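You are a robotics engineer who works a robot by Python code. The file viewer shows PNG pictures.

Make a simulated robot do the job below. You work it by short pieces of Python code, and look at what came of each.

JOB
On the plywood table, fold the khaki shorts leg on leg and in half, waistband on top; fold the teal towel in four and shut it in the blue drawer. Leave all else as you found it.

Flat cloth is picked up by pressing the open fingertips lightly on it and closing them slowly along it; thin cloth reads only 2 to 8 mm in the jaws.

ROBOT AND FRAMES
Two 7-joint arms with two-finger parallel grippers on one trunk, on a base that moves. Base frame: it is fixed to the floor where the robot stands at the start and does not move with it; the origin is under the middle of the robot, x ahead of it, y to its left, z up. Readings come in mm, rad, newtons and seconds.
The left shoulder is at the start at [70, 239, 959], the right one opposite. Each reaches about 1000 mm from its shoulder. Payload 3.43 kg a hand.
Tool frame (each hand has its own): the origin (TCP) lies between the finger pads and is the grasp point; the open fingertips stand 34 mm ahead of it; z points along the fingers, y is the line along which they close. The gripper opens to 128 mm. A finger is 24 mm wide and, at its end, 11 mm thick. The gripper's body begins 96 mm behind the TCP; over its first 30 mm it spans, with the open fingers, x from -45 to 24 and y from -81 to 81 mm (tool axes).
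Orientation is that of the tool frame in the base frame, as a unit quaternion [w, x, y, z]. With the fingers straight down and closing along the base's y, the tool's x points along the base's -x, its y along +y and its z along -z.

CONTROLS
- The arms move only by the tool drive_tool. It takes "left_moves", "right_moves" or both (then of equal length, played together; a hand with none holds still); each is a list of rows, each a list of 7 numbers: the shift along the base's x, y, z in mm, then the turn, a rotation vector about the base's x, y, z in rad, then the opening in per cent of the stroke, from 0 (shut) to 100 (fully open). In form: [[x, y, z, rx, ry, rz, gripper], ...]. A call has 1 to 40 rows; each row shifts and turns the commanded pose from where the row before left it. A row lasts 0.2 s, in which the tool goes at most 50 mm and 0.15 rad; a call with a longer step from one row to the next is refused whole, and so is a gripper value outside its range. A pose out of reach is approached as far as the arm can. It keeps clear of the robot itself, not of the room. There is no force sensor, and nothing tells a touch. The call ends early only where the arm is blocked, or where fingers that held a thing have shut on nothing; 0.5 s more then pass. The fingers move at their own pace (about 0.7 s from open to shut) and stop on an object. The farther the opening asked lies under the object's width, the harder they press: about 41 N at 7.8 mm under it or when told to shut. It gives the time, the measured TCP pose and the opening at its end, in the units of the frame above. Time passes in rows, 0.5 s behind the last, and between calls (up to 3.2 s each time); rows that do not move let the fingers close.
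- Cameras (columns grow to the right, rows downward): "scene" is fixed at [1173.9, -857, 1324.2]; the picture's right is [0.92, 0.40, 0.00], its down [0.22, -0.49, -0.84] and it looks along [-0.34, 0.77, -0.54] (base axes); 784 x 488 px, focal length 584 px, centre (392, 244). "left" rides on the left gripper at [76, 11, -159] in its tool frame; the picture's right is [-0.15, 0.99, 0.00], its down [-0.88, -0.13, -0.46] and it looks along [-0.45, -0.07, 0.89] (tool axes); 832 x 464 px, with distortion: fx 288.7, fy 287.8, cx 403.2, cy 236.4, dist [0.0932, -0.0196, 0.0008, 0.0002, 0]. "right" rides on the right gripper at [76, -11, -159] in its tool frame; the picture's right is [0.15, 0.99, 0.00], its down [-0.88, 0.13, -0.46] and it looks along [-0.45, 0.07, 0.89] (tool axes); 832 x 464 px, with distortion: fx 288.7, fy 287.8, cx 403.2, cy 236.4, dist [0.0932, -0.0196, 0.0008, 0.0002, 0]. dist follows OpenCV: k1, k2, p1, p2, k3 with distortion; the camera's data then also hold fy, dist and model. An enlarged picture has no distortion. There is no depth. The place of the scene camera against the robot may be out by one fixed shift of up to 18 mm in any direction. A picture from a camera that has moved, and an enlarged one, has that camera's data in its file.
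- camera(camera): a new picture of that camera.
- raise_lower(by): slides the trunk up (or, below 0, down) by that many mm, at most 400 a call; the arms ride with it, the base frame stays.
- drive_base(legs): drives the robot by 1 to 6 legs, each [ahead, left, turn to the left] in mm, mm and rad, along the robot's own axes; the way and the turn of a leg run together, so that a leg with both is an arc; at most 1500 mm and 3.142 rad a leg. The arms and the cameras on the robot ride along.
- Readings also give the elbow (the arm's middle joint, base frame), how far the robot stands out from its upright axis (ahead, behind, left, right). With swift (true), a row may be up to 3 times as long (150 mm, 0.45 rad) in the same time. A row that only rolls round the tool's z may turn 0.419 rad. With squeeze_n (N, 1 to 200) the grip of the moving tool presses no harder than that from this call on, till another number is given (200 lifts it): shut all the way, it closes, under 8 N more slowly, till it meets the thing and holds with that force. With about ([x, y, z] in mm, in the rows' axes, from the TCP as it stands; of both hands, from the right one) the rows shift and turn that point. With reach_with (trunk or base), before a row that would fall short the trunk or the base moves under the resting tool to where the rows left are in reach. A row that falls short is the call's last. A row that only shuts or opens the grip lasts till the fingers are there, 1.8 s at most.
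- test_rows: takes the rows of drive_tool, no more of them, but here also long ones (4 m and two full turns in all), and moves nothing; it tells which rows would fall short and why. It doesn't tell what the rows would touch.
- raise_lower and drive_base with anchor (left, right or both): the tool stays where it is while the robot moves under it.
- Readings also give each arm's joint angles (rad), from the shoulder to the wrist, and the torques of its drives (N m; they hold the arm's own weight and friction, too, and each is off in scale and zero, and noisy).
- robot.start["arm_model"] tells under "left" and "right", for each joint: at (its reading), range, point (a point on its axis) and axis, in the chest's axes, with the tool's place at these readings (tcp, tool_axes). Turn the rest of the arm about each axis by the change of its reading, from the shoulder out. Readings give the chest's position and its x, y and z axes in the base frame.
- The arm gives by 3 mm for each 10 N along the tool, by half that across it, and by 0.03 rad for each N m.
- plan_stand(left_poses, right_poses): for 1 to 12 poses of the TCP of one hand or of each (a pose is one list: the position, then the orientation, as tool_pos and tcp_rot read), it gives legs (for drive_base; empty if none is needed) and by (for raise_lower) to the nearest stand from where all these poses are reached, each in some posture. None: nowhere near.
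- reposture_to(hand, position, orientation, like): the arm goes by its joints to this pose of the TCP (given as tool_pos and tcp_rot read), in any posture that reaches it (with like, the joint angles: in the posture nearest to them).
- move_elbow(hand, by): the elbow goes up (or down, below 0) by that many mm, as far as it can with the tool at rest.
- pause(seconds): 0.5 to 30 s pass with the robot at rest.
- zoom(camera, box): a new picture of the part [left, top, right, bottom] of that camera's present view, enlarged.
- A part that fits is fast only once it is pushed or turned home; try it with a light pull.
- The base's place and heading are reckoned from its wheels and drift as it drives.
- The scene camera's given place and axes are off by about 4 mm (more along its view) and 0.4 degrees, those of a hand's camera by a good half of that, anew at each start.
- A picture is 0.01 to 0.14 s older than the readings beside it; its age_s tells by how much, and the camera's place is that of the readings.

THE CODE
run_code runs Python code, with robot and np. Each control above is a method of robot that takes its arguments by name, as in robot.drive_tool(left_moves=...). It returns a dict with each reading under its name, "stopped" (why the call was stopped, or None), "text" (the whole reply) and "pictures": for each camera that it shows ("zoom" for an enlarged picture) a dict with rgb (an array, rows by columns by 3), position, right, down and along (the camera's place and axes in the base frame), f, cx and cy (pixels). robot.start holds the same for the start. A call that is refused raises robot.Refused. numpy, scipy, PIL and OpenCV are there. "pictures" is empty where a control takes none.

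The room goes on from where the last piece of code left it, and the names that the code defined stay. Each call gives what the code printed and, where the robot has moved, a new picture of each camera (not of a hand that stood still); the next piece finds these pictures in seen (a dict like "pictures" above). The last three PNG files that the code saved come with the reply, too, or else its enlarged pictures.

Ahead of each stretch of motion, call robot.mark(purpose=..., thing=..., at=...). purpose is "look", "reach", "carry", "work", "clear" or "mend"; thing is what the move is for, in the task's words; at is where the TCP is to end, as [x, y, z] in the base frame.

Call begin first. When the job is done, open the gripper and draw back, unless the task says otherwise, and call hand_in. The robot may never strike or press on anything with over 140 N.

Request:
begin()

```text
The code runs in /workdir/runs/start0.
time: 0.0
left_tool_pos: [653.9, 224.6, 1027.5]
left_tcp_rot: [-0.002, -0.003, 1.0, 0.002]
left_opening: 128.0
left_joint angles: [2.271, 0.492, -1.984, 1.274, 2.159, -1.71, 0.698]
left_joint torques: [23.68, -3.84, 9.52, -4.42, 0.1, 0.07, 0.09]
left_elbow: [378.0, 415.0, 1202.0]
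right_tool_pos: [527.9, -357.8, 947.0]
right_tcp_rot: [-0.001, -0.001, 1.0, 0.0]
right_opening: 128.0
right_joint angles: [2.299, 0.979, -1.944, 1.84, -1.133, 1.705, -2.328]
right_joint torques: [15.13, -8.0, 8.5, -4.03, 0.2, -0.18, -0.05]
right_elbow: [275.0, -578.0, 1126.0]
trunk travel left (down, up): [-440.0, 500.0]
robot x, y, heading: [-0.3, -2.9, 0.002]
stands out: [710.0, 300.0, 500.0, 660.0]
chest position: [3.8, -0.7, 959.1]
chest axes: [[1.0, 0.0, -0.0039], [0.0, 1.0, 0.0007], [0.0039, -0.0007, 1.0]]
at 0 s; pictures: scene, right, left
```

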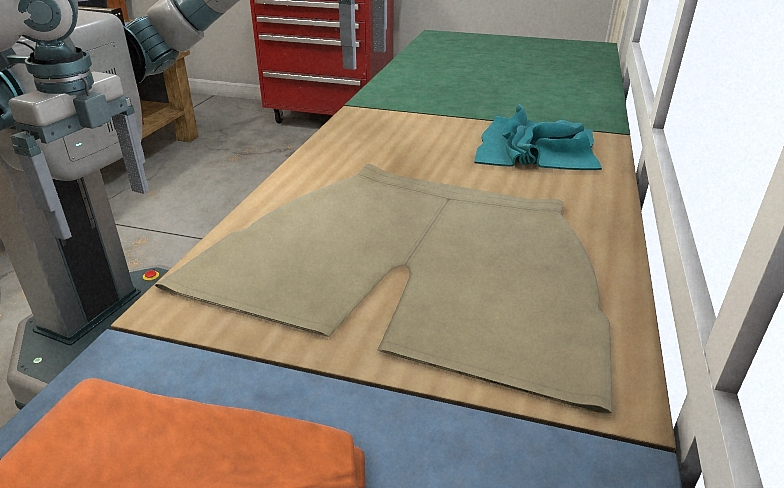

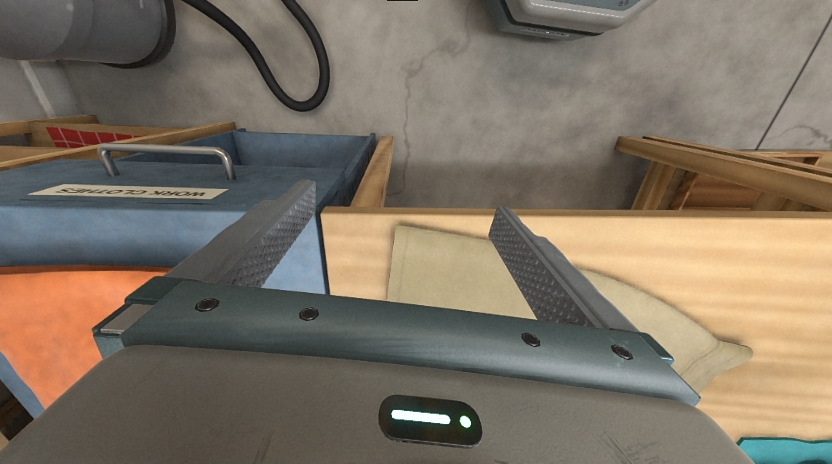

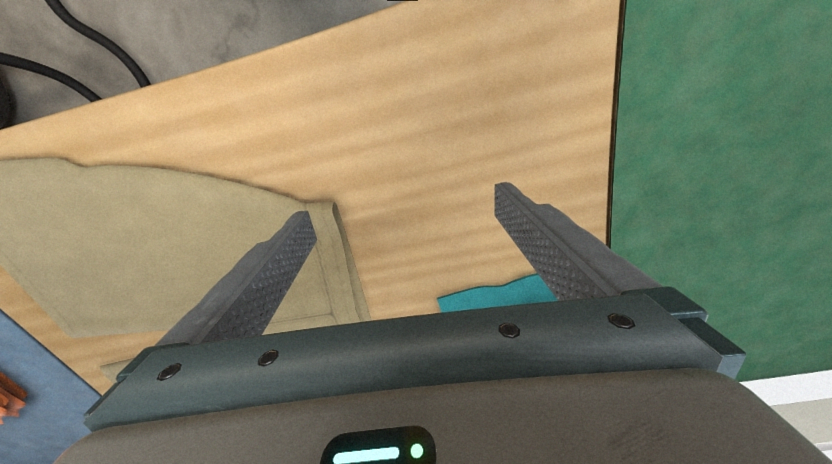

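```python
import numpy as np, cv2, json
from PIL import Image
print(robot.start.keys())
for k,v in robot.start.items():
    if k not in ('pictures','text'): print(k, v)
for c,p in robot.start['pictures'].items():
    print(c,{k:(v if k!='rgb' else v.shape) for k,v in p.items()})
z=robot.zoom(camera='scene',box=[440,80,640,205])
z=robot.zoom(camera='scene',box=[130,140,470,352])
z=robot.zoom(camera='scene',box=[340,170,700,440])
```

```text
dict_keys(['stopped', 'text', 'time', 'left_tool_pos', 'left_tcp_rot', 'left_opening', 'left_joint angles', 'left_joint torques', 'left_elbow', 'right_tool_pos', 'right_tcp_rot', 'right_opening', 'right_joint angles', 'right_joint torques', 'right_elbow', 'trunk travel left (down, up)', 'robot x, y, heading', 'stands out', 'chest position', 'chest axes', 'pictures', 'arm_model'])
stopped None
time 0.0
left_tool_pos [653.9, 224.6, 1027.5]
left_tcp_rot [-0.002, -0.003, 1.0, 0.002]
left_opening 128.0
left_joint angles [2.271, 0.492, -1.984, 1.274, 2.159, -1.71, 0.698]
left_joint torques [23.68, -3.84, 9.52, -4.42, 0.1, 0.07, 0.09]
left_elbow [378.0, 415.0, 1202.0]
right_tool_pos [527.9, -357.8, 947.0]
right_tcp_rot [-0.001, -0.001, 1.0, 0.0]
right_opening 128.0
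right_joint angles [2.299, 0.979, -1.944, 1.84, -1.133, 1.705, -2.328]
right_joint torques [15.13, -8.0, 8.5, -4.03, 0.2, -0.18, -0.05]
right_elbow [275.0, -578.0, 1126.0]
trunk travel left (down, up) [-440.0, 500.0]
robot x, y, heading [-0.3, -2.9, 0.002]
stands out [710.0, 300.0, 500.0, 660.0]
chest position [3.8, -0.7, 959.1]
chest axes [[1.0, 0.0, -0.0039], [0.0, 1.0, 0.0007], [0.0039, -0.0007, 1.0]]
arm_model {'left': {'at': [2.2705, 0.49183, -1.98479, 1.27374, 2.15932, -1.71077, 0.69866], 'range': [[-1.15192, 2.96706], [-0.40143, 2.56563], [-2.56563, 2.56563], [0.03491, 2.51327], [-2.86234, 2.86234], [-2.00713, 2.00713], [-3.00197, 3.00197]], 'point': [[66.2, 163.9, 0.5], [66.2, 240.1, 0.5], [152.6, 300.8, 73.7], [373.4, 416.2, 243.8], [470.7, 370.5, 277.1], [644.9, 225.6, 309.5], [645.1, 225.7, 254.5]], 'axis': [[0.0, -1.0, 0.0007], [-0.6471, 0.0005, 0.7624], [-0.6721, -0.4727, -0.57], [0.4475, 0.3541, -0.8212], [-0.7609, 0.6332, -0.1416], [-0.6392, -0.769, -0.0039], [-0.004, -0.0017, 1.0]], 'slides': [False, False, False, False, False, False, False], 'tcp': [645.8, 226.0, 73.5], 'tool_axes': [[-1.0, -0.0051, -0.004], [-0.0051, 1.0, 0.0016], [0.004, 0.0017, -1.0]]}, 'right': {'at': [2.2993, 0.97965, -1.94395, 1.84045, -1.13237, 1.70588, -2.32827], 'range': [[-1.15192, 2.96706], [-0.40143, 2.56563], [-2.56563, 2.56563], [0.03491, 2.51327], [-2.86234, 2.86234], [-2.00713, 2.00713], [-3.00197, 3.00197]], 'point': [[66.2, -162.6, 0.7], [66.2, -238.8, 0.8], [119.5, -345.5, 48.8], [270.5, -577.4, 168.7], [363.7, -521.3, 197.4], [519.1, -356.2, 228.8], [519.4, -356.3, 173.8]], 'axis': [[0.0, -1.0, 0.0007], [0.6687, -0.0005, -0.7436], [0.4144, -0.83, 0.3733], [-0.3976, 0.2038, 0.8946], [0.6787, 0.7215, 0.1373], [-0.7279, 0.6857, -0.0051], [0.0055, -0.0016, -1.0]], 'slides':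 [False, False, False, False, False, False, False], 'tcp': [520.4, -356.5, -7.2], 'tool_axes': [[-1.0, -0.0019, -0.0055], [-0.0019, 1.0, -0.0016], [0.0055, -0.0016, -1.0]]}}
scene {'position': array([1173.9, -857. , 1324.2]), 'right': array([0.9157, 0.4018, 0.    ]), 'down': array([ 0.2168, -0.4941, -0.8419]), 'along': array([-0.3383,  0.7709, -0.5396]), 'f': 584.3, 'cx': 392.0, 'cy': 244.0, 'age_s': 0.051, 'rgb': (488, 784, 3)}
right {'position': array([ 451.6, -368.6, 1107.4]), 'right': array([-1.486e-01,  9.889e-01,  3.000e-04]), 'down': array([0.8815, 0.1323, 0.4534]), 'along': array([ 0.4484,  0.0676, -0.8913]), 'f': 288.7, 'cx': 403.2, 'cy': 236.4, 'fy': 287.8, 'dist': array([ 0.0932, -0.0196,  0.0008,  0.0002,  0.    ]), 'model': 'radial', 'age_s': 0.017, 'rgb': (464, 832, 3)}
left {'position': array([ 578. ,  235.5, 1186.9]), 'right': array([0.1408, 0.9901, 0.0025]), 'down': array([ 0.883 , -0.1268,  0.4519]), 'along': array([ 0.4477, -0.0615, -0.892 ]), 'f': 288.7, 'cx': 403.2, 'cy': 236.4, 'fy': 287.8, 'dist': array([ 0.0932, -0.0196,  0.0008,  0.0002,  0.    ]), 'model': 'radial', 'age_s': 0.041, 'rgb': (464, 832, 3)}
at 0 s; pictures: 002_zoom.png, 003_zoom.png, 004_zoom.png
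```

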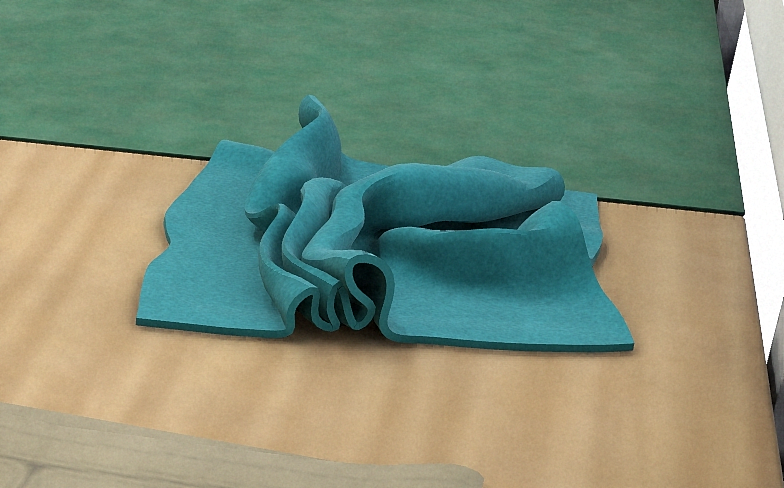

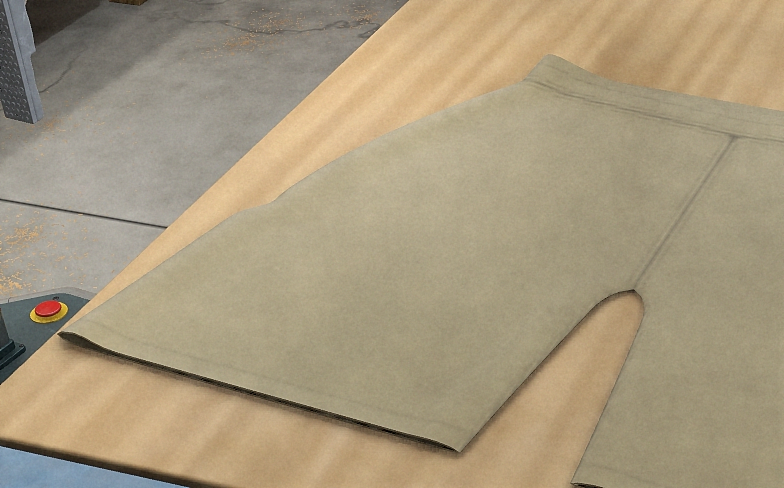

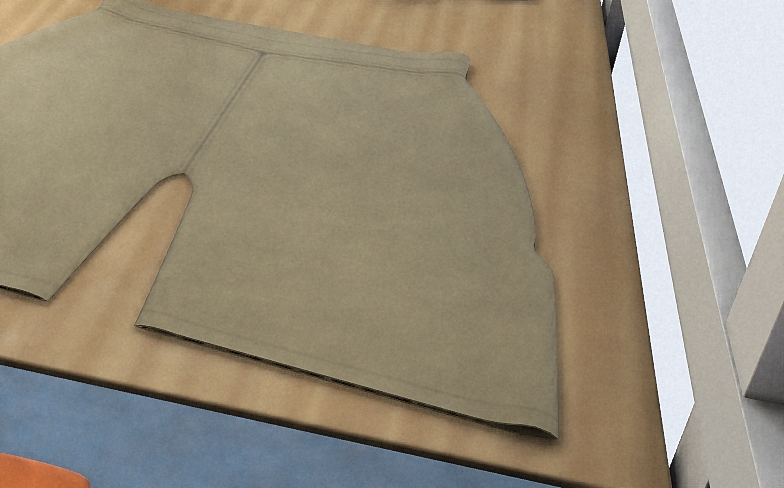

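```python
def ray(p,u,v):
    if 'dist' in p and p.get('dist') is not None and np.any(np.array(p['dist'])!=0):
        K=np.array([[p['f'],0,p['cx']],[0,p.get('fy',p['f']),p['cy']],[0,0,1]])
        xy=cv2.undistortPointsIter(np.array([[[u,v]]],float),K,np.array(p['dist'],float),None,None,(cv2.TERM_CRITERIA_COUNT|cv2.TERM_CRITERIA_EPS,100,1e-9))[0,0]
    else:
        xy=np.array([(u-p['cx'])/p['f'],(v-p['cy'])/p.get('fy',p['f'])])
    d=np.array(p['along'])+xy[0]*np.array(p['right'])+xy[1]*np.array(p['down'])
    return np.array(p['position'],float),d/np.linalg.norm(d)
def onz(p,u,v,z):
    o,d=ray(p,u,v); return o+d*(z-o[2])/d[2]
def onx(p,u,v,x):
    o,d=ray(p,u,v); return o+d*(x-o[0])/d[0]
def tri(*obs):
    A=np.zeros((3,3));b=np.zeros(3);R=[]
    for p,u,v in obs:
        o,d=ray(p,u,v);M=np.eye(3)-np.outer(d,d);A+=M;b+=M@o;R.append((o,M))
    X=np.linalg.solve(A,b)
    return X.round(1),[round(float(np.linalg.norm(M@(X-o))),1) for o,M in R]
def proj(p,X):
    X=np.atleast_2d(np.array(X,float))-np.array(p['position'])
    x=X@np.array(p['right']);y=X@np.array(p['down']);z=X@np.array(p['along'])
    x=x/z;y=y/z
    if p.get('dist') is not None:
        k1,k2,p1,p2,k3=p['dist'];r2=x*x+y*y;f=1+k1*r2+k2*r2**2+k3*r2**3
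        xd=x*f+2*p1*x*y+p2*(r2+2*x*x);yd=y*f+p1*(r2+2*y*y)+2*p2*x*y
        yd=np.where(r2>4.5,1e5,yd)
        x,y=xd,yd
    x=np.where(z<=0,1e5,x)
    return np.stack([p['f']*x+p['cx'],p.get('fy',p['f'])*y+p['cy']],-1)
def ortho(p,z,xr=(400,1300),yr=(-550,550),s=1.0,fn=None,grid=50):
    # top view: up = +x, left=+y
    xs=np.arange(xr[1],xr[0],-1/s);ys=np.arange(yr[1],yr[0],-1/s)
    Y,X=np.meshgrid(ys,xs)
    uv=proj(p,np.stack([X.ravel(),Y.ravel(),np.full(X.size,z)],-1)).reshape(X.shape+(2,)).astype(np.float32)
    im=cv2.remap(np.ascontiguousarray(p['rgb']),uv[...,0],uv[...,1],cv2.INTER_CUBIC)
    if grid:
        ov=im.copy()
        for x in range(int(np.ceil(xr[0]/grid)*grid),int(xr[1]),grid):
            r=int(round((xr[1]-x)*s));cv2.line(ov,(0,r),(im.shape[1],r),(255,255,255),1)
        for y in range(int(np.ceil(yr[0]/grid)*grid),int(yr[1]),grid):
            c=int(round((yr[1]-y)*s));cv2.line(ov,(c,0),(c,im.shape[0]),(255,255,255),1)
        im=cv2.addWeighted(ov,0.25,im,0.75,0)
        for x in range(int(np.ceil(xr[0]/grid)*grid),int(xr[1]),grid):
            r=int(round((xr[1]-x)*s));cv2.putText(im,str(x),(2,r+4),0,0.4,(255,255,0),1)
        for y in range(int(np.ceil(yr[0]/grid)*grid),int(yr[1]),grid):
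            c=int(round((yr[1]-y)*s));cv2.putText(im,str(y),(c-14,12),0,0.4,(255,255,0),1)
    if fn: Image.fromarray(im).save(fn)
    return im
S0=robot.start['pictures']['scene'];R0=robot.start['pictures']['right'];L0=robot.start['pictures']['left']
print('near hem',tri((S0,156,286),(R0,396,225)))
print('table corner',tri((S0,110,326),(R0,322,208)))
print('waist near',tri((S0,368,164),(L0,333,201),(R0,752,351)))
print('towel',tri((S0,475,161),(L0,438,298),(R0,738,438)))
zr=robot.zoom(camera='right',box=[0,80,400,303])['pictures']['zoom']
zr2=robot.zoom(camera='right',box=[560,60,832,260])['pictures']['zoom']
```

```text
near hem (array([ 583.7, -361.4,  811.9]), [5.9, 5.9])
table corner (array([ 580.2, -446.9,  800.4]), [6.8, 6.8])
waist near (array([694.7, 121.7, 816.9]), [4.3, 3.6, 3.3])
towel (array([885.2, 245.9, 805.6]), [5.6, 5.8, 7.1])
at 0 s; pictures: 005_zoom.png, 006_zoom.png
```

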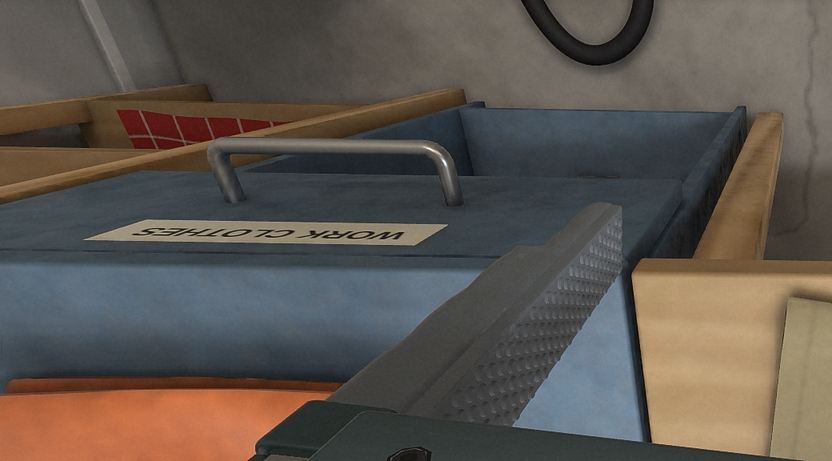

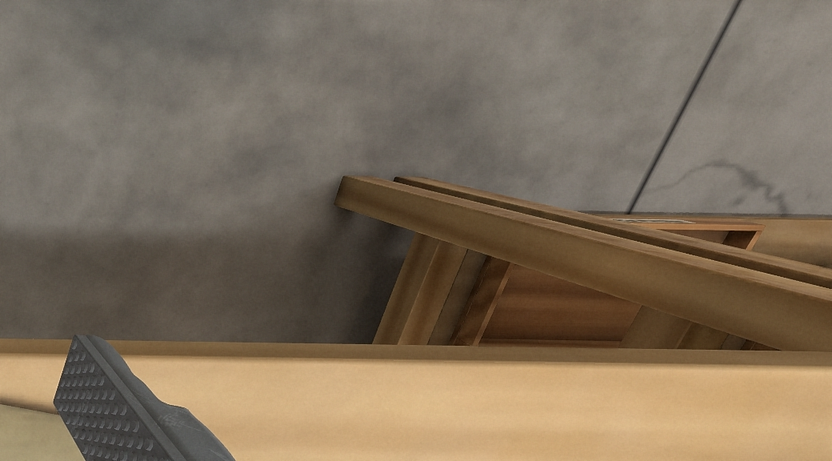

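```python
zL1=robot.zoom(camera='left',box=[270,170,410,248])['pictures']['zoom']
zL2=robot.zoom(camera='left',box=[0,250,240,400])['pictures']['zoom']
zR1=robot.zoom(camera='right',box=[660,300,832,464])['pictures']['zoom']
for z in (zL1,zL2,zR1): print({k:(v if k!='rgb' else v.shape) for k,v in z.items()})
```

```text
{'position': array([ 578. ,  235.5, 1186.9]), 'right': array([0.1408, 0.9901, 0.0025]), 'down': array([ 0.883 , -0.1268,  0.4519]), 'along': array([ 0.4477, -0.0615, -0.892 ]), 'f': 1707.2, 'cx': 782.4, 'cy': 392.0, 'age_s': 0.041, 'rgb': (461, 832, 3)}
{'position': array([ 578. ,  235.5, 1186.9]), 'right': array([0.1408, 0.9901, 0.0025]), 'down': array([ 0.883 , -0.1268,  0.4519]), 'along': array([ 0.4477, -0.0615, -0.892 ]), 'f': 921.9, 'cx': 1250.3, 'cy': -38.7, 'age_s': 0.041, 'rgb': (461, 832, 3)}
{'position': array([ 451.6, -368.6, 1107.4]), 'right': array([-1.486e-01,  9.889e-01,  3.000e-04]), 'down': array([0.8815, 0.1323, 0.4534]), 'along': array([ 0.4484,  0.0676, -0.8913]), 'f': 870.2, 'cx': -399.5, 'cy': -172.7, 'age_s': 0.017, 'rgb': (461, 832, 3)}
at 0 s; pictures: 007_zoom.png, 008_zoom.png, 009_zoom.png
```

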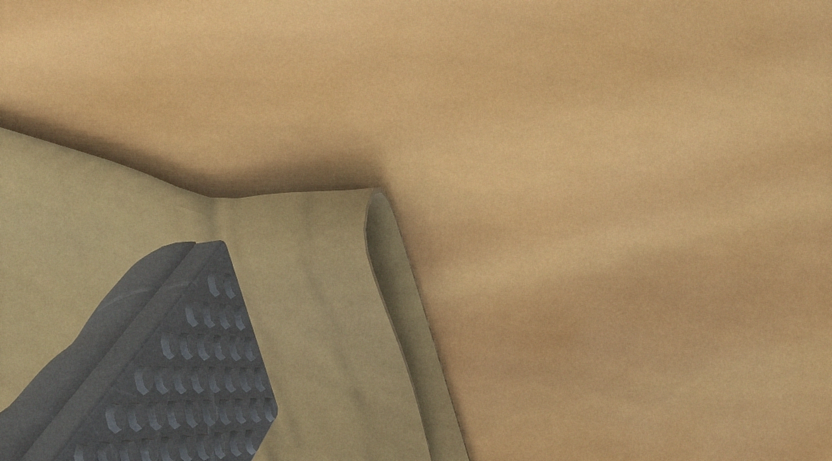

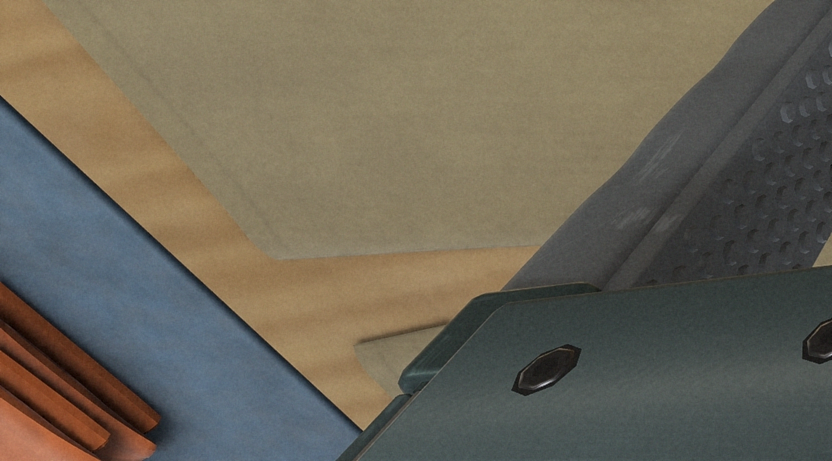

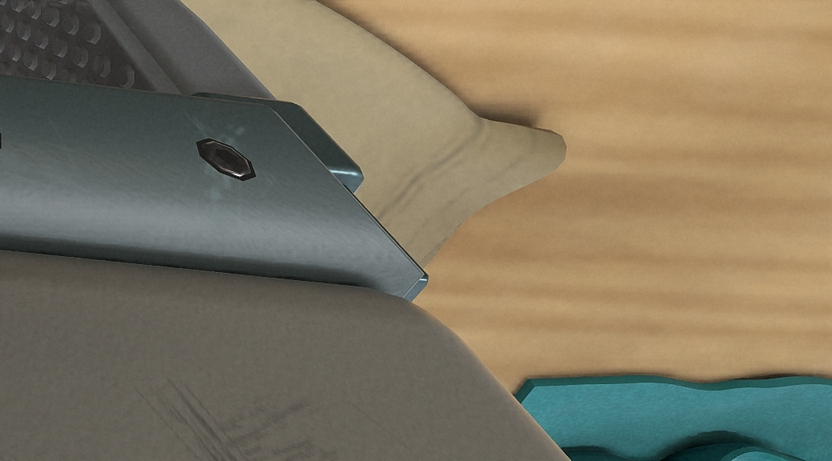

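```python
a=ortho(S0,800,xr=(500,1400),yr=(-600,600),fn='oS.png')
b=ortho(R0,800,xr=(500,1400),yr=(-600,600),fn='oR.png')
c=ortho(L0,800,xr=(500,1400),yr=(-600,600),fn='oL.png')
```

```text
at 0 s; pictures: oS.png, oR.png, oL.png
```

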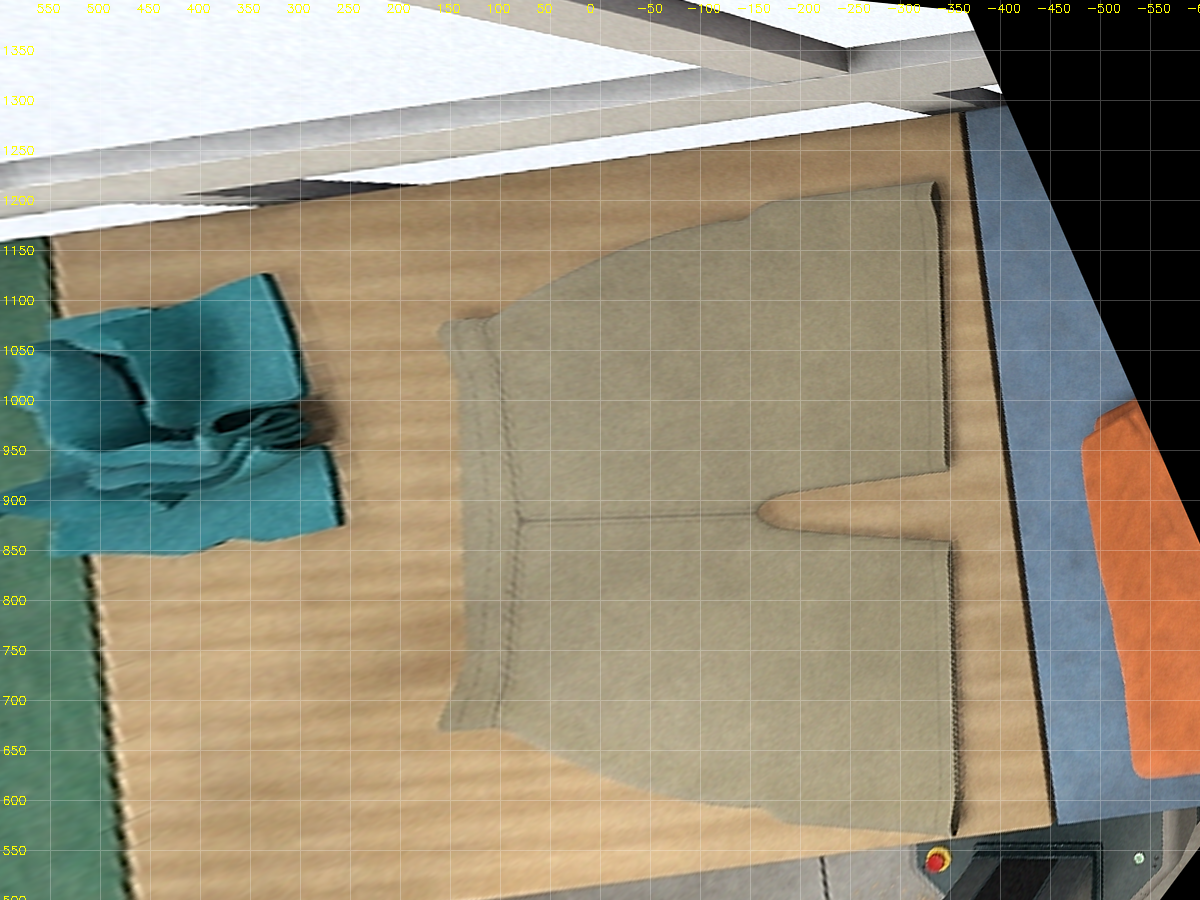

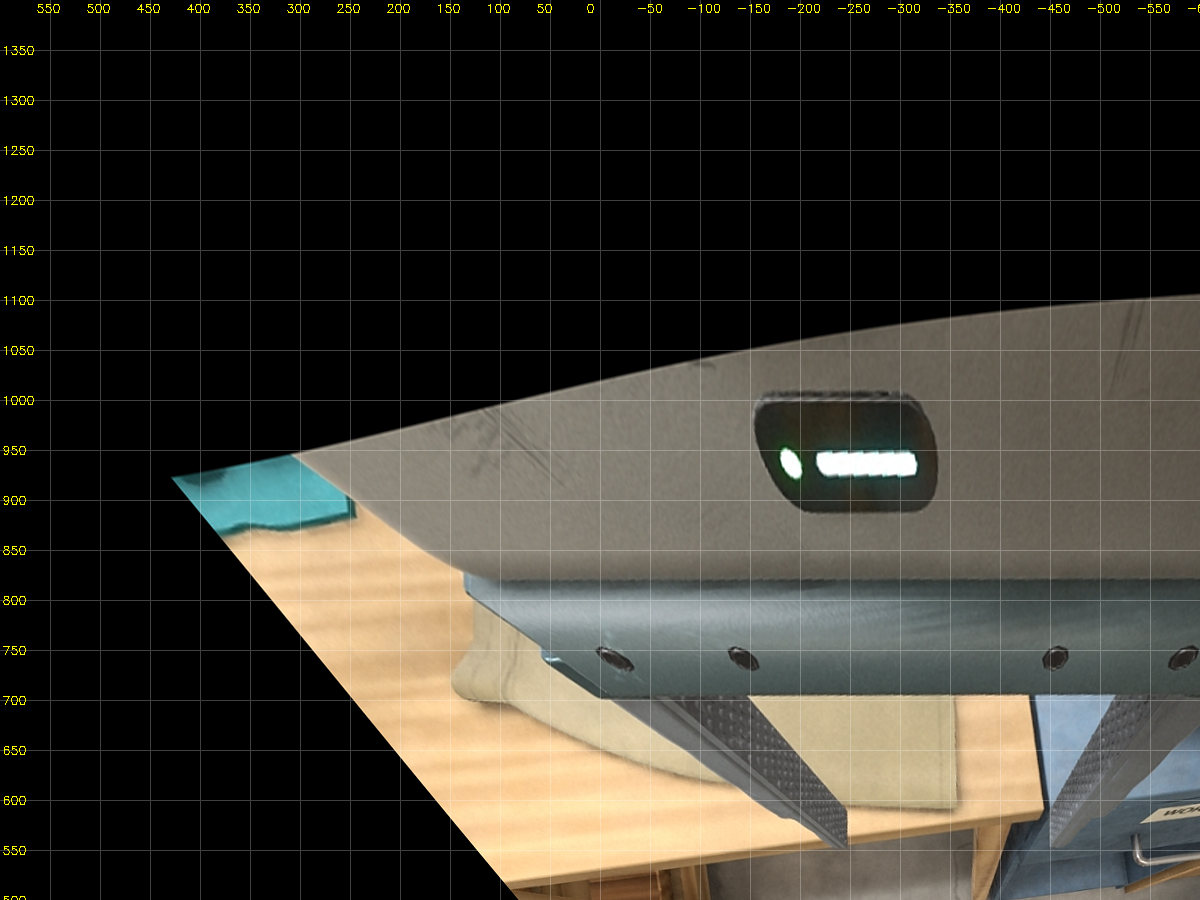

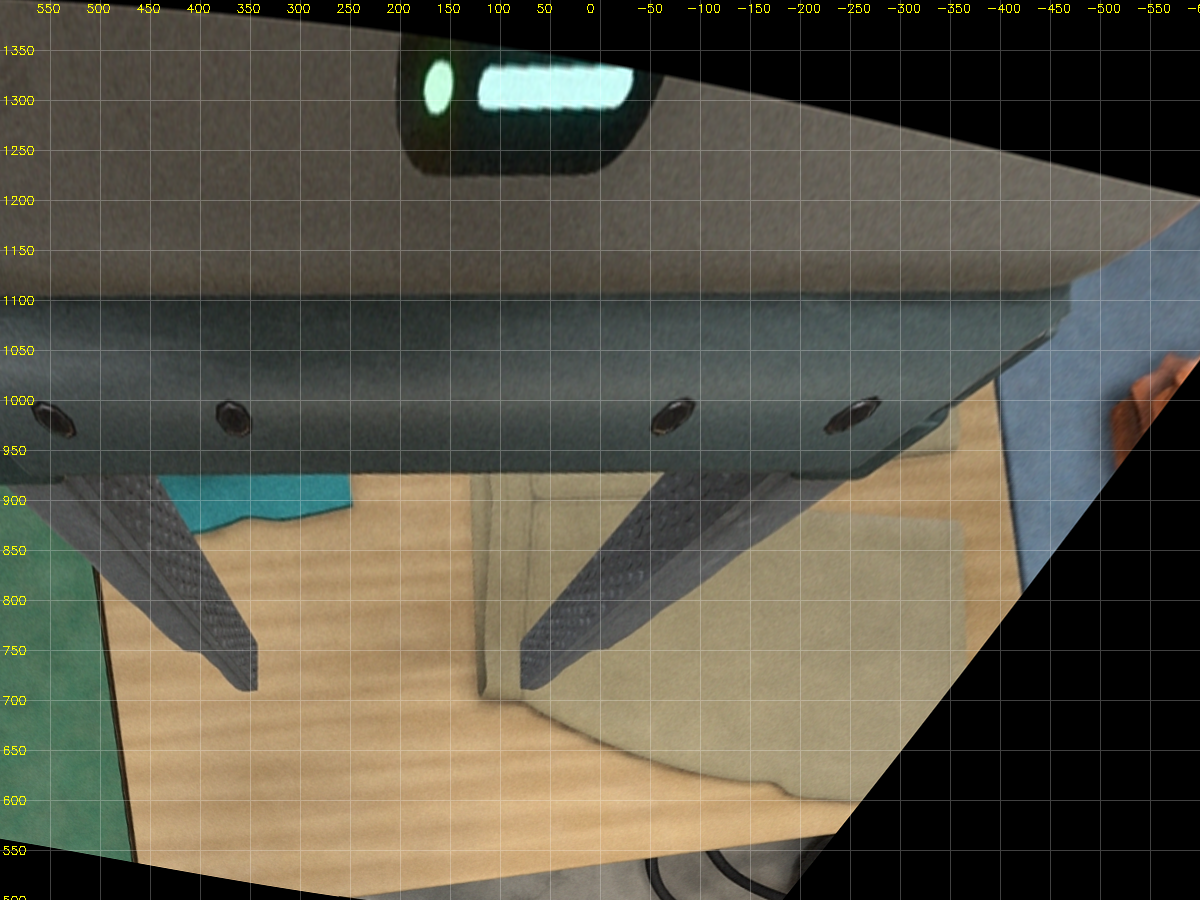

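```python
from scipy.spatial.transform import Rotation as Rot
def ony(p,u,v,y):
    o,d=ray(p,u,v); return o+d*(y-o[1])/d[1]
zS=robot.zoom(camera='scene',box=[0,0,260,420])['pictures']['zoom']
zS2=robot.zoom(camera='scene',box=[0,240,280,414])['pictures']['zoom']
zR2=robot.zoom(camera='right',box=[440,0,832,220])['pictures']['zoom']
print('LED',ony(S0,78,144,0))
for uv in [(500,20),(530,38),(600,32),(650,0)]: print(uv,onz(R0,*uv,40).round(),onz(R0,*uv,120).round())
print('legs',onz(R0,388,138,0),onz(R0,620,138,0),onz(R0,616,149,0))
def q_of(R):
    q=Rot.from_matrix(R).as_quat(); return [float(q[3]),float(q[0]),float(q[1]),float(q[2])]
def R_of(q): return Rot.from_quat([q[1],q[2],q[3],q[0]]).as_matrix()
RD=np.diag([-1.,1,-1])
def Rz(a): return Rot.from_euler('z',a,degrees=True).as_matrix()
def Ry(a): return Rot.from_euler('y',a,degrees=True).as_matrix()
def Rx(a): return Rot.from_euler('x',a,degrees=True).as_matrix()
for yl,yr_ in [(-90,90),(90,-90),(90,90),(-90,-90)]:
    r=robot.plan_stand(left_poses=[[1090,100,834]+q_of(Rz(yl)@RD)],right_poses=[[1215,-320,834]+q_of(Rz(yr_)@RD)])
    print(yl,yr_,r['text'] if r else r)
```

```text
LED [ 11.42696264   0.         794.20015826]
(500, 20) [ 249. -115.   40.] [ 264. -134.  120.]
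(530, 38) [278. -14.  40.] [291. -41. 120.]
(600, 32) [241. 179.  40.] [257. 138. 120.]
(650, 0) [159. 277.  40.] [181. 229. 120.]
legs [ 618.73768708 -399.08370885    0.        ] [509.83679363 411.28337698   0.        ] [546.68344486 416.49646702   0.        ]
-90 90 legs: [[525.0, -75.0, 0.0]]
by: 100.0
90 -90 legs: [[525.0, -75.0, 0.0]]
by: 100.0
90 90 legs: [[525.0, -75.0, 0.0]]
by: 100.0
-90 -90 legs: [[525.0, -75.0, 0.0]]
by: 100.0
at 0 s; pictures: scene, 010_zoom.png, 011_zoom.png, 012_zoom.png
```

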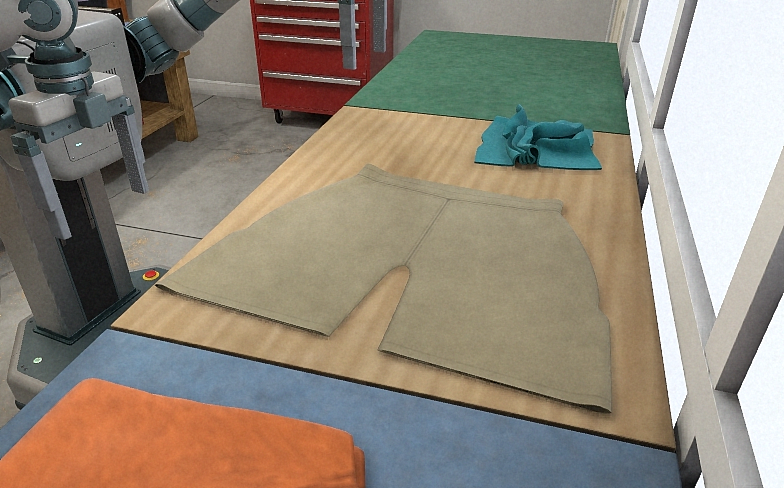

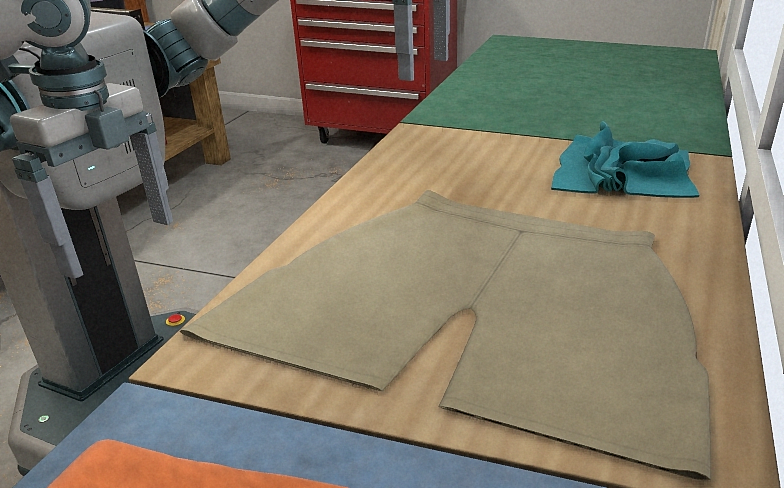

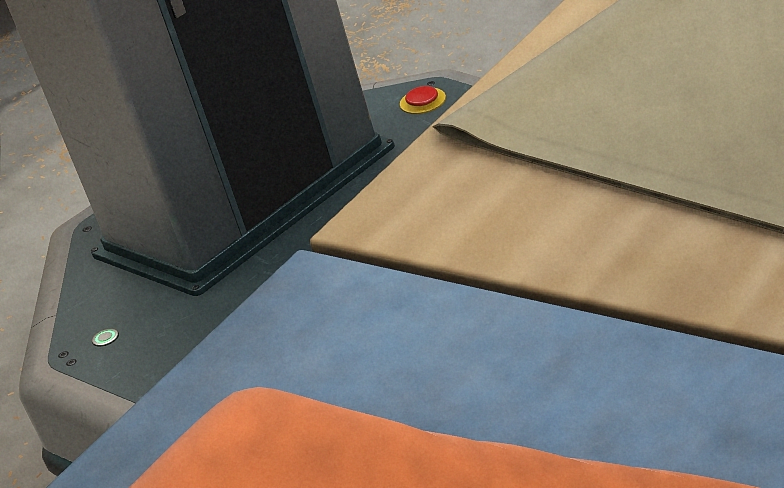

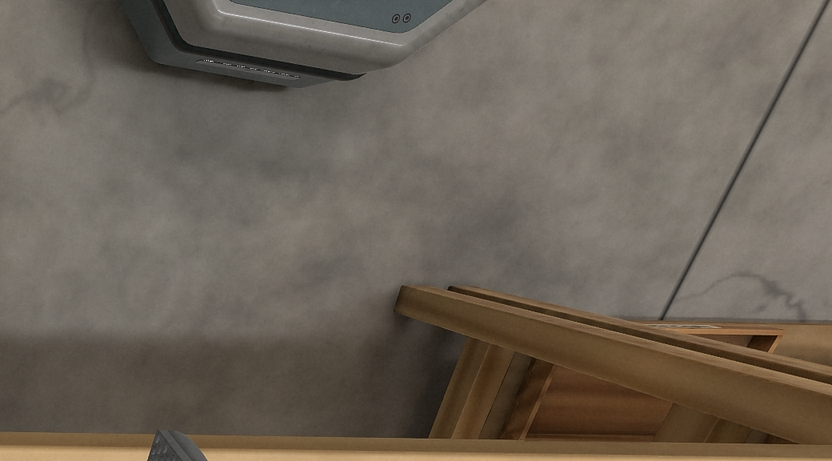

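```python
from scipy.optimize import least_squares
def symm(p,a,b,y0=-3):
    f=lambda v: np.concatenate([proj(p,[v[0],y0-v[1],v[2]])[0]-a,proj(p,[v[0],y0+v[1],v[2]])[0]-b])
    r=least_squares(f,[50,100,400]); return r.x.round(),r.fun.round(1)
print('column',symm(zS2,(195,275),(376,135)))
print('flange',symm(zS2,(195,292),(393,142)))
zS3=robot.zoom(camera='scene',box=[0,0,300,187])['pictures']['zoom']
AM=robot.start['arm_model']
def fk(side,q):
    m=AM[side];R=np.eye(3);t=np.zeros(3);pts=[]
    for i in range(7):
        a=np.array(m['axis'][i]);a=a/np.linalg.norm(a);p=np.array(m['point'][i])
        pts.append(R@p+t)
        Ri=Rot.from_rotvec(a*(q[i]-m['at'][i])).as_matrix()
        t=R@(p-Ri@p)+t;R=R@Ri
    return R@np.array(m['tcp'])+t,R@np.array(m['tool_axes']).T,np.array(pts)
for s in ('left','right'):
    P=np.array(AM[s]['point']);print(s,np.linalg.norm(P[3]-P[1]),np.linalg.norm(P[5]-P[3]),np.linalg.norm(P[5]-P[1]))
    q=list(AM[s]['at'])
    for e in (0.035,0.2,0.4,0.6,1.0,2.5):
        q[3]=e;_,_,pp=fk(s,q);print(e,np.linalg.norm(pp[5]-pp[1]).round())
```

```text
column (array([-93., 118., 268.]), array([-1.1, -1.5,  1.3,  1.7]))
flange (array([-85., 129., 257.]), array([-0., -0.,  0.,  0.]))
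left 429.6253484141735 338.1672663047091 656.189713421355
0.035 766.0
0.2 768.0
0.4 763.0
0.6 751.0
1.0 704.0
2.5 316.0
right 429.62641911316393 338.1470242364999 520.4663005421197
0.035 766.0
0.2 768.0
0.4 763.0
0.6 751.0
1.0 704.0
2.5 316.0
at 0 s; pictures: 018_zoom.png
```

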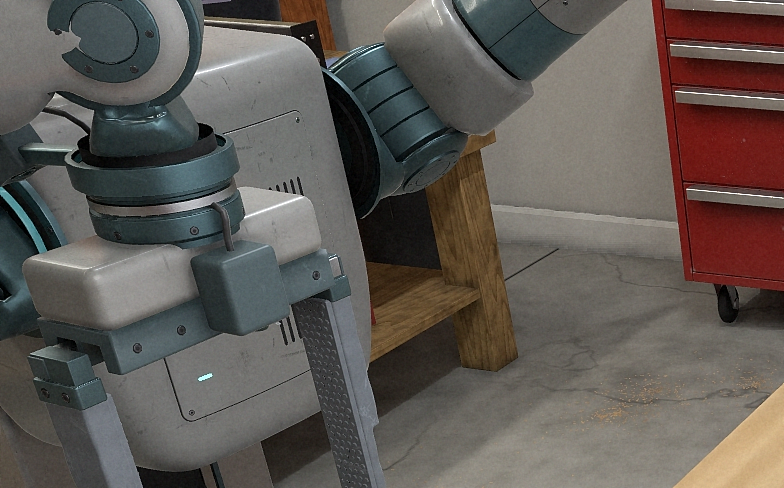

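```python
f=lambda v: np.concatenate([proj(zS3,[v[0],-1-v[1],v[2]])[0]-(186,424),proj(zS3,[v[0],-1+v[1],v[3]])[0]-(303,110)])
r=least_squares(f,[120,80,850,1000]);print('panel',r.x.round(),r.fun.round(1))
print('chest bottom',onx(zS3,185,470,r.x[0]-20).round())
zA=robot.zoom(camera='scene',box=[300,150,480,262])['pictures']['zoom']
zB=robot.zoom(camera='scene',box=[520,170,680,270])['pictures']['zoom']
zC=robot.zoom(camera='scene',box=[540,330,720,442])['pictures']['zoom']
```

```text
panel [ 104.   95.  806. 1009.] [ 0. -0. -0. -0.]
chest bottom [ 84. -96. 760.]
at 0 s; pictures: 019_zoom.png, 020_zoom.png, 021_zoom.png
```

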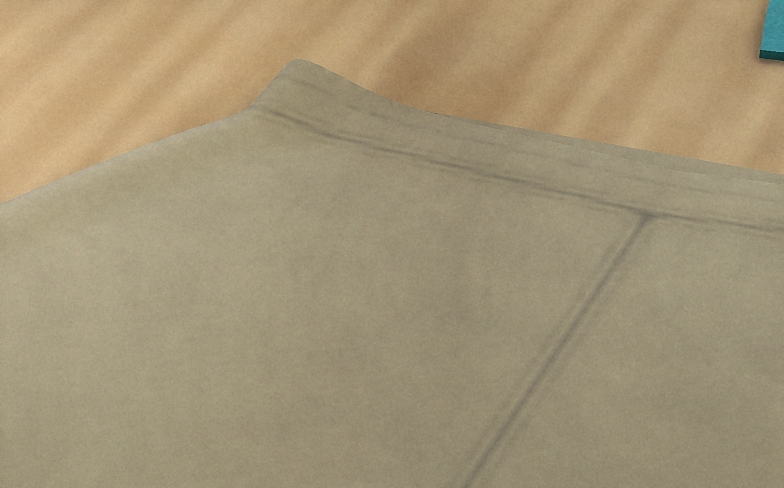

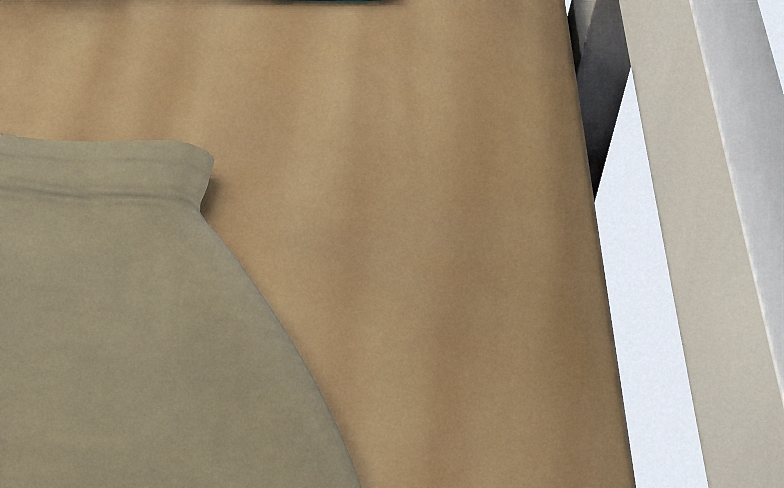

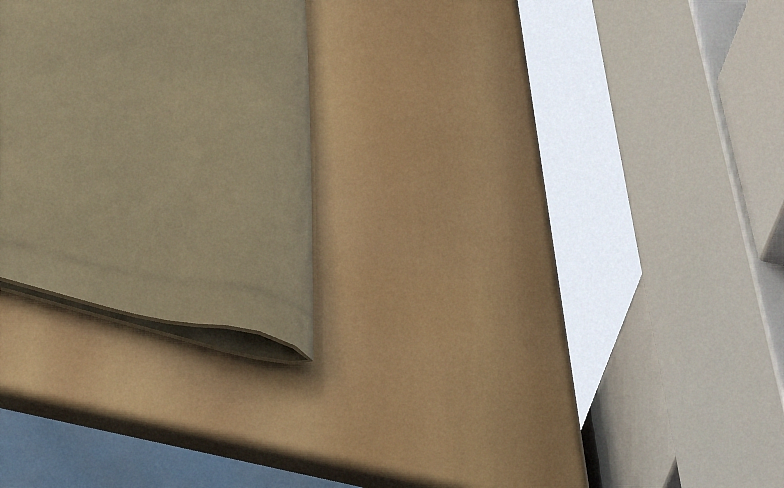

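```python
ST=dict(robot.start)
def upd(r):
    for k,v in r.items():
        if k not in('pictures','text'): ST[k]=v
    return r
def show(r=None):
    if r is not None:
        upd(r)
        if r['stopped']: print('STOPPED',r['stopped'])
    for s in('left','right'):
        print(s,ST[s+'_tool_pos'],ST[s+'_tcp_rot'],'open',ST[s+'_opening'],'q',ST[s+'_joint angles'],'tq',ST[s+'_joint torques'],'elb',ST[s+'_elbow'])
    print('base',ST['robot x, y, heading'],'chest',ST['chest position'],'t',ST['time'])
def leg_to(x,y,h):
    x0,y0,h0=ST['robot x, y, heading'];th=h-h0
    d=np.array([x-x0,y-y0]);a=-(h0+th/2);c,s=np.cos(a),np.sin(a)
    k=1 if abs(th)<1e-6 else (th/2)/np.sin(th/2)
    return [float(k*(c*d[0]-s*d[1])),float(k*(s*d[0]+c*d[1])),float(th)]
robot.mark(purpose='reach',thing='khaki shorts',at=[1215,-320,900])
show(robot.raise_lower(by=140))
r=robot.drive_base(legs=[leg_to(400,-110,0.129)]);show(r);print(r['text'])
```

```text
left [654.7, 224.8, 1166.9] [-0.003, -0.003, 1.0, 0.002] open 128.0 q [2.271, 0.492, -1.986, 1.272, 2.161, -1.712, 0.698] tq [25.59, -4.86, 8.98, -4.52, 0.07, 0.03, 0.15] elb [378.0, 415.0, 1341.0]
right [528.6, -358.0, 1086.5] [-0.002, -0.001, 1.0, 0.0] open 128.0 q [2.299, 0.979, -1.943, 1.84, -1.131, 1.707, -2.328] tq [16.06, -7.79, 8.9, -3.81, 0.26, -0.09, 0.02] elb [275.0, -578.0, 1266.0]
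base [-0.3, -2.9, 0.002] chest [4.6, -0.7, 1098.3] t 2.4
left [1021.9, 193.7, 1169.2] [-0.002, -0.065, 0.998, 0.002] open 128.0 q [2.272, 0.492, -1.984, 1.274, 2.161, -1.714, 0.698] tq [23.18, -4.47, 8.53, -4.84, 0.01, 0.14, 0.13] elb [725.0, 347.9, 1342.0]
right [969.9, -400.4, 1088.4] [-0.001, -0.064, 0.998, 0.0] open 128.0 q [2.302, 0.981, -1.943, 1.841, -1.129, 1.709, -2.328] tq [14.87, -8.41, 8.08, -4.24, 0.13, -0.28, -0.04] elb [748.0, -651.0, 1266.0]
base [402.2, -110.0, 0.122] chest [406.2, -111.5, 1098.5] t 5.3
time: 5.3
left_tool_pos: [1021.9, 193.7, 1169.2]
left_tcp_rot: [-0.002, -0.065, 0.998, 0.002]
left_opening: 128.0
left_joint angles: [2.272, 0.492, -1.984, 1.274, 2.161, -1.714, 0.698]
left_joint torques: [23.18, -4.47, 8.53, -4.84, 0.01, 0.14, 0.13]
left_elbow: [725.0, 347.9, 1342.0]
right_tool_pos: [969.9, -400.4, 1088.4]
right_tcp_rot: [-0.001, -0.064, 0.998, 0.0]
right_opening: 128.0
right_joint angles: [2.302, 0.981, -1.943, 1.841, -1.129, 1.709, -2.328]
right_joint torques: [14.87, -8.41, 8.08, -4.24, 0.13, -0.28, -0.04]
right_elbow: [748.0, -651.0, 1266.0]
trunk travel left (down, up): [-579.0, 361.0]
robot x, y, heading: [402.2, -110.0, 0.122]
stands out: [710.0, 300.0, 500.0, 660.0]
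chest position: [406.2, -111.5, 1098.5]
chest axes: [[0.9921, 0.1255, -0.0027], [-0.1255, 0.9921, 0.0005], [0.0028, -0.0001, 1.0]]
at 5 s; pictures: scene, right, left
```

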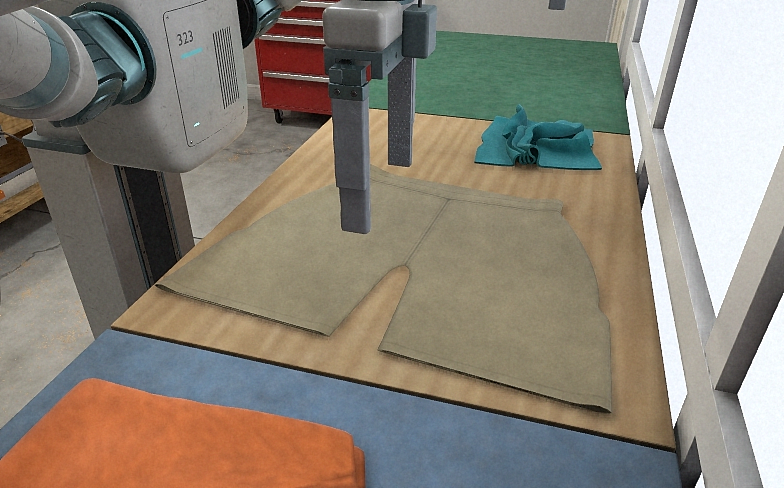

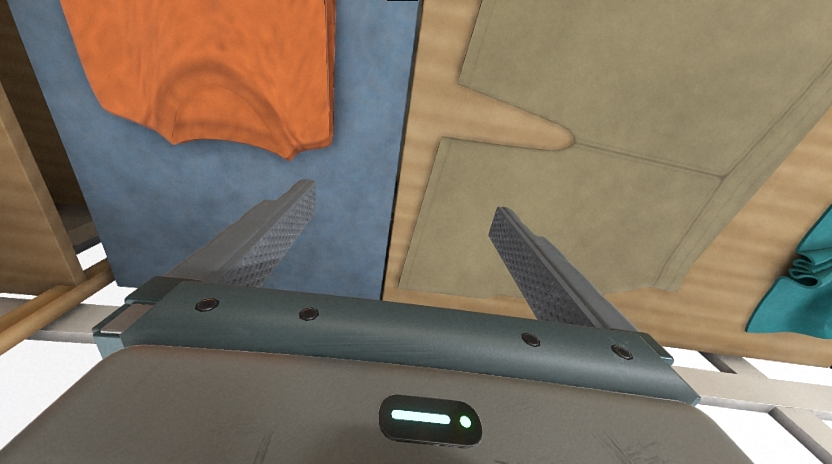

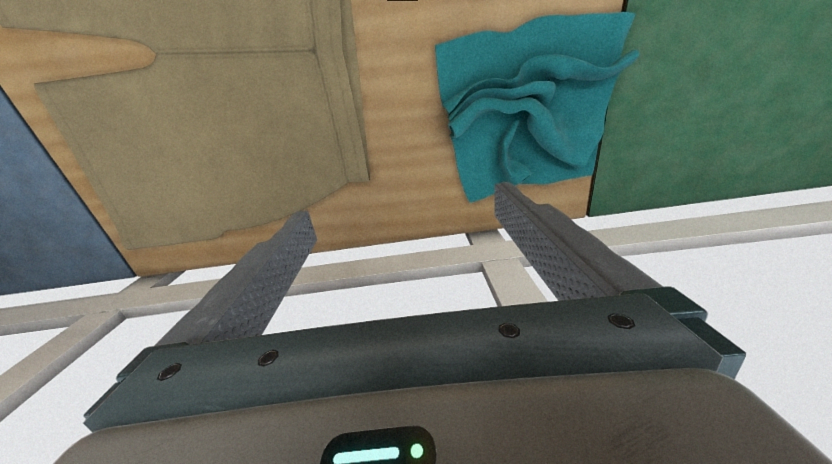

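```python
S1,R1,L1=seen['scene'],seen['right'],seen['left']
print('crotch',tri((R1,575,143),(L1,157,55)))
print('seam-band',tri((R1,722,176),(L1,315,51)))
print('far inner hem',tri((R1,442,137),(L1,35,84)))
print('far outer hem',tri((R1,399,288),(L1,126,249)))
print('far waist',tri((R1,671,291),(L1,369,181)))
print('towel far-right',tri((R1,747,331),(L1,469,202)))
print('mullion/rail',tri((R1,772,405),(L1,483,264)))
zL3=robot.zoom(camera='left',box=[410,0,670,230])['pictures']['zoom']
b=ortho(R1,800,xr=(700,1400),yr=(-600,600),fn='oR.png')
c=ortho(L1,800,xr=(700,1400),yr=(-600,600),fn='oL.png')
Image.fromarray(zL3['rgb']).save('z.png')
```

```text
crotch (array([ 903.7, -162.3,  804.4]), [2.9, 2.9])
seam-band (array([894.7,  65.1, 800.8]), [3.0, 3.0])
far inner hem (array([ 943.9, -349. ,  805.4]), [2.5, 2.5])
far outer hem (array([1220.6, -338. ,  812.1]), [3.7, 3.7])
far waist (array([1091.6,  131.5,  805.7]), [2.8, 2.8])
towel far-right (array([1135.3,  319.4,  803.8]), [4.1, 4.1])
mullion/rail (array([1217.3,  332.2,  894. ]), [4.6, 4.6])
at 5 s; pictures: oR.png, oL.png, z.png
```

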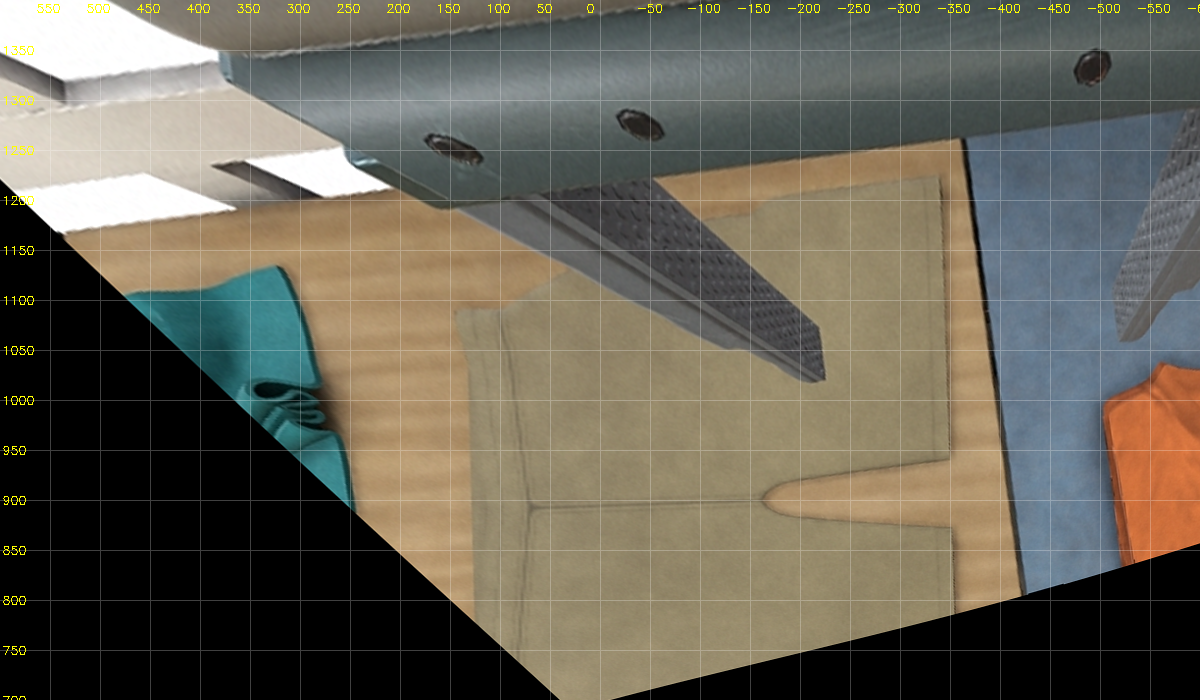

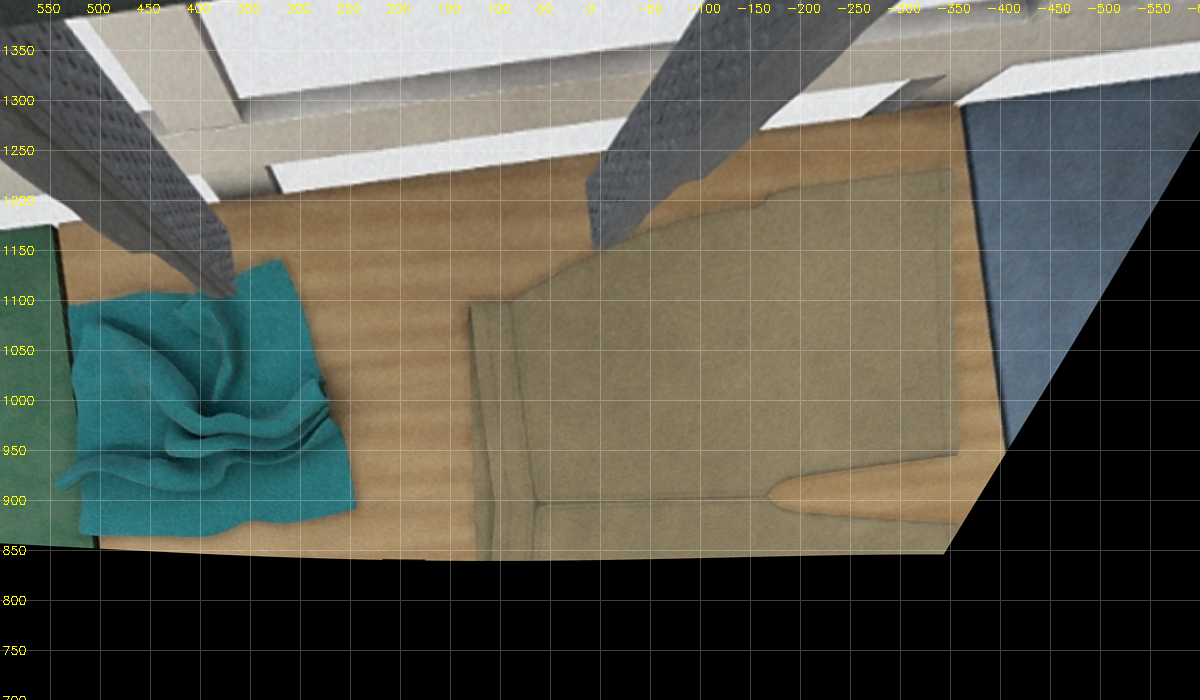

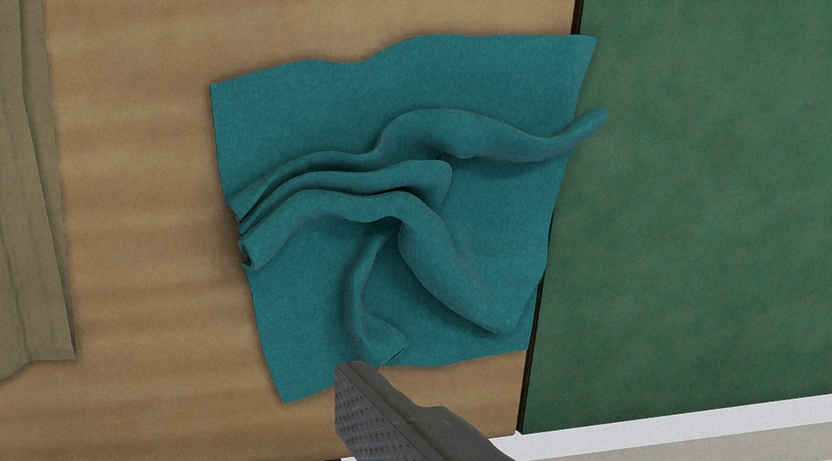

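```python
zL4=robot.zoom(camera='left',box=[0,200,260,345])['pictures']['zoom']
zL5=robot.zoom(camera='left',box=[10,10,400,227])['pictures']['zoom']
zR3=robot.zoom(camera='right',box=[370,60,800,320])['pictures']['zoom']
```

```text
at 5 s; pictures: 026_zoom.png, 027_zoom.png, 028_zoom.png
```

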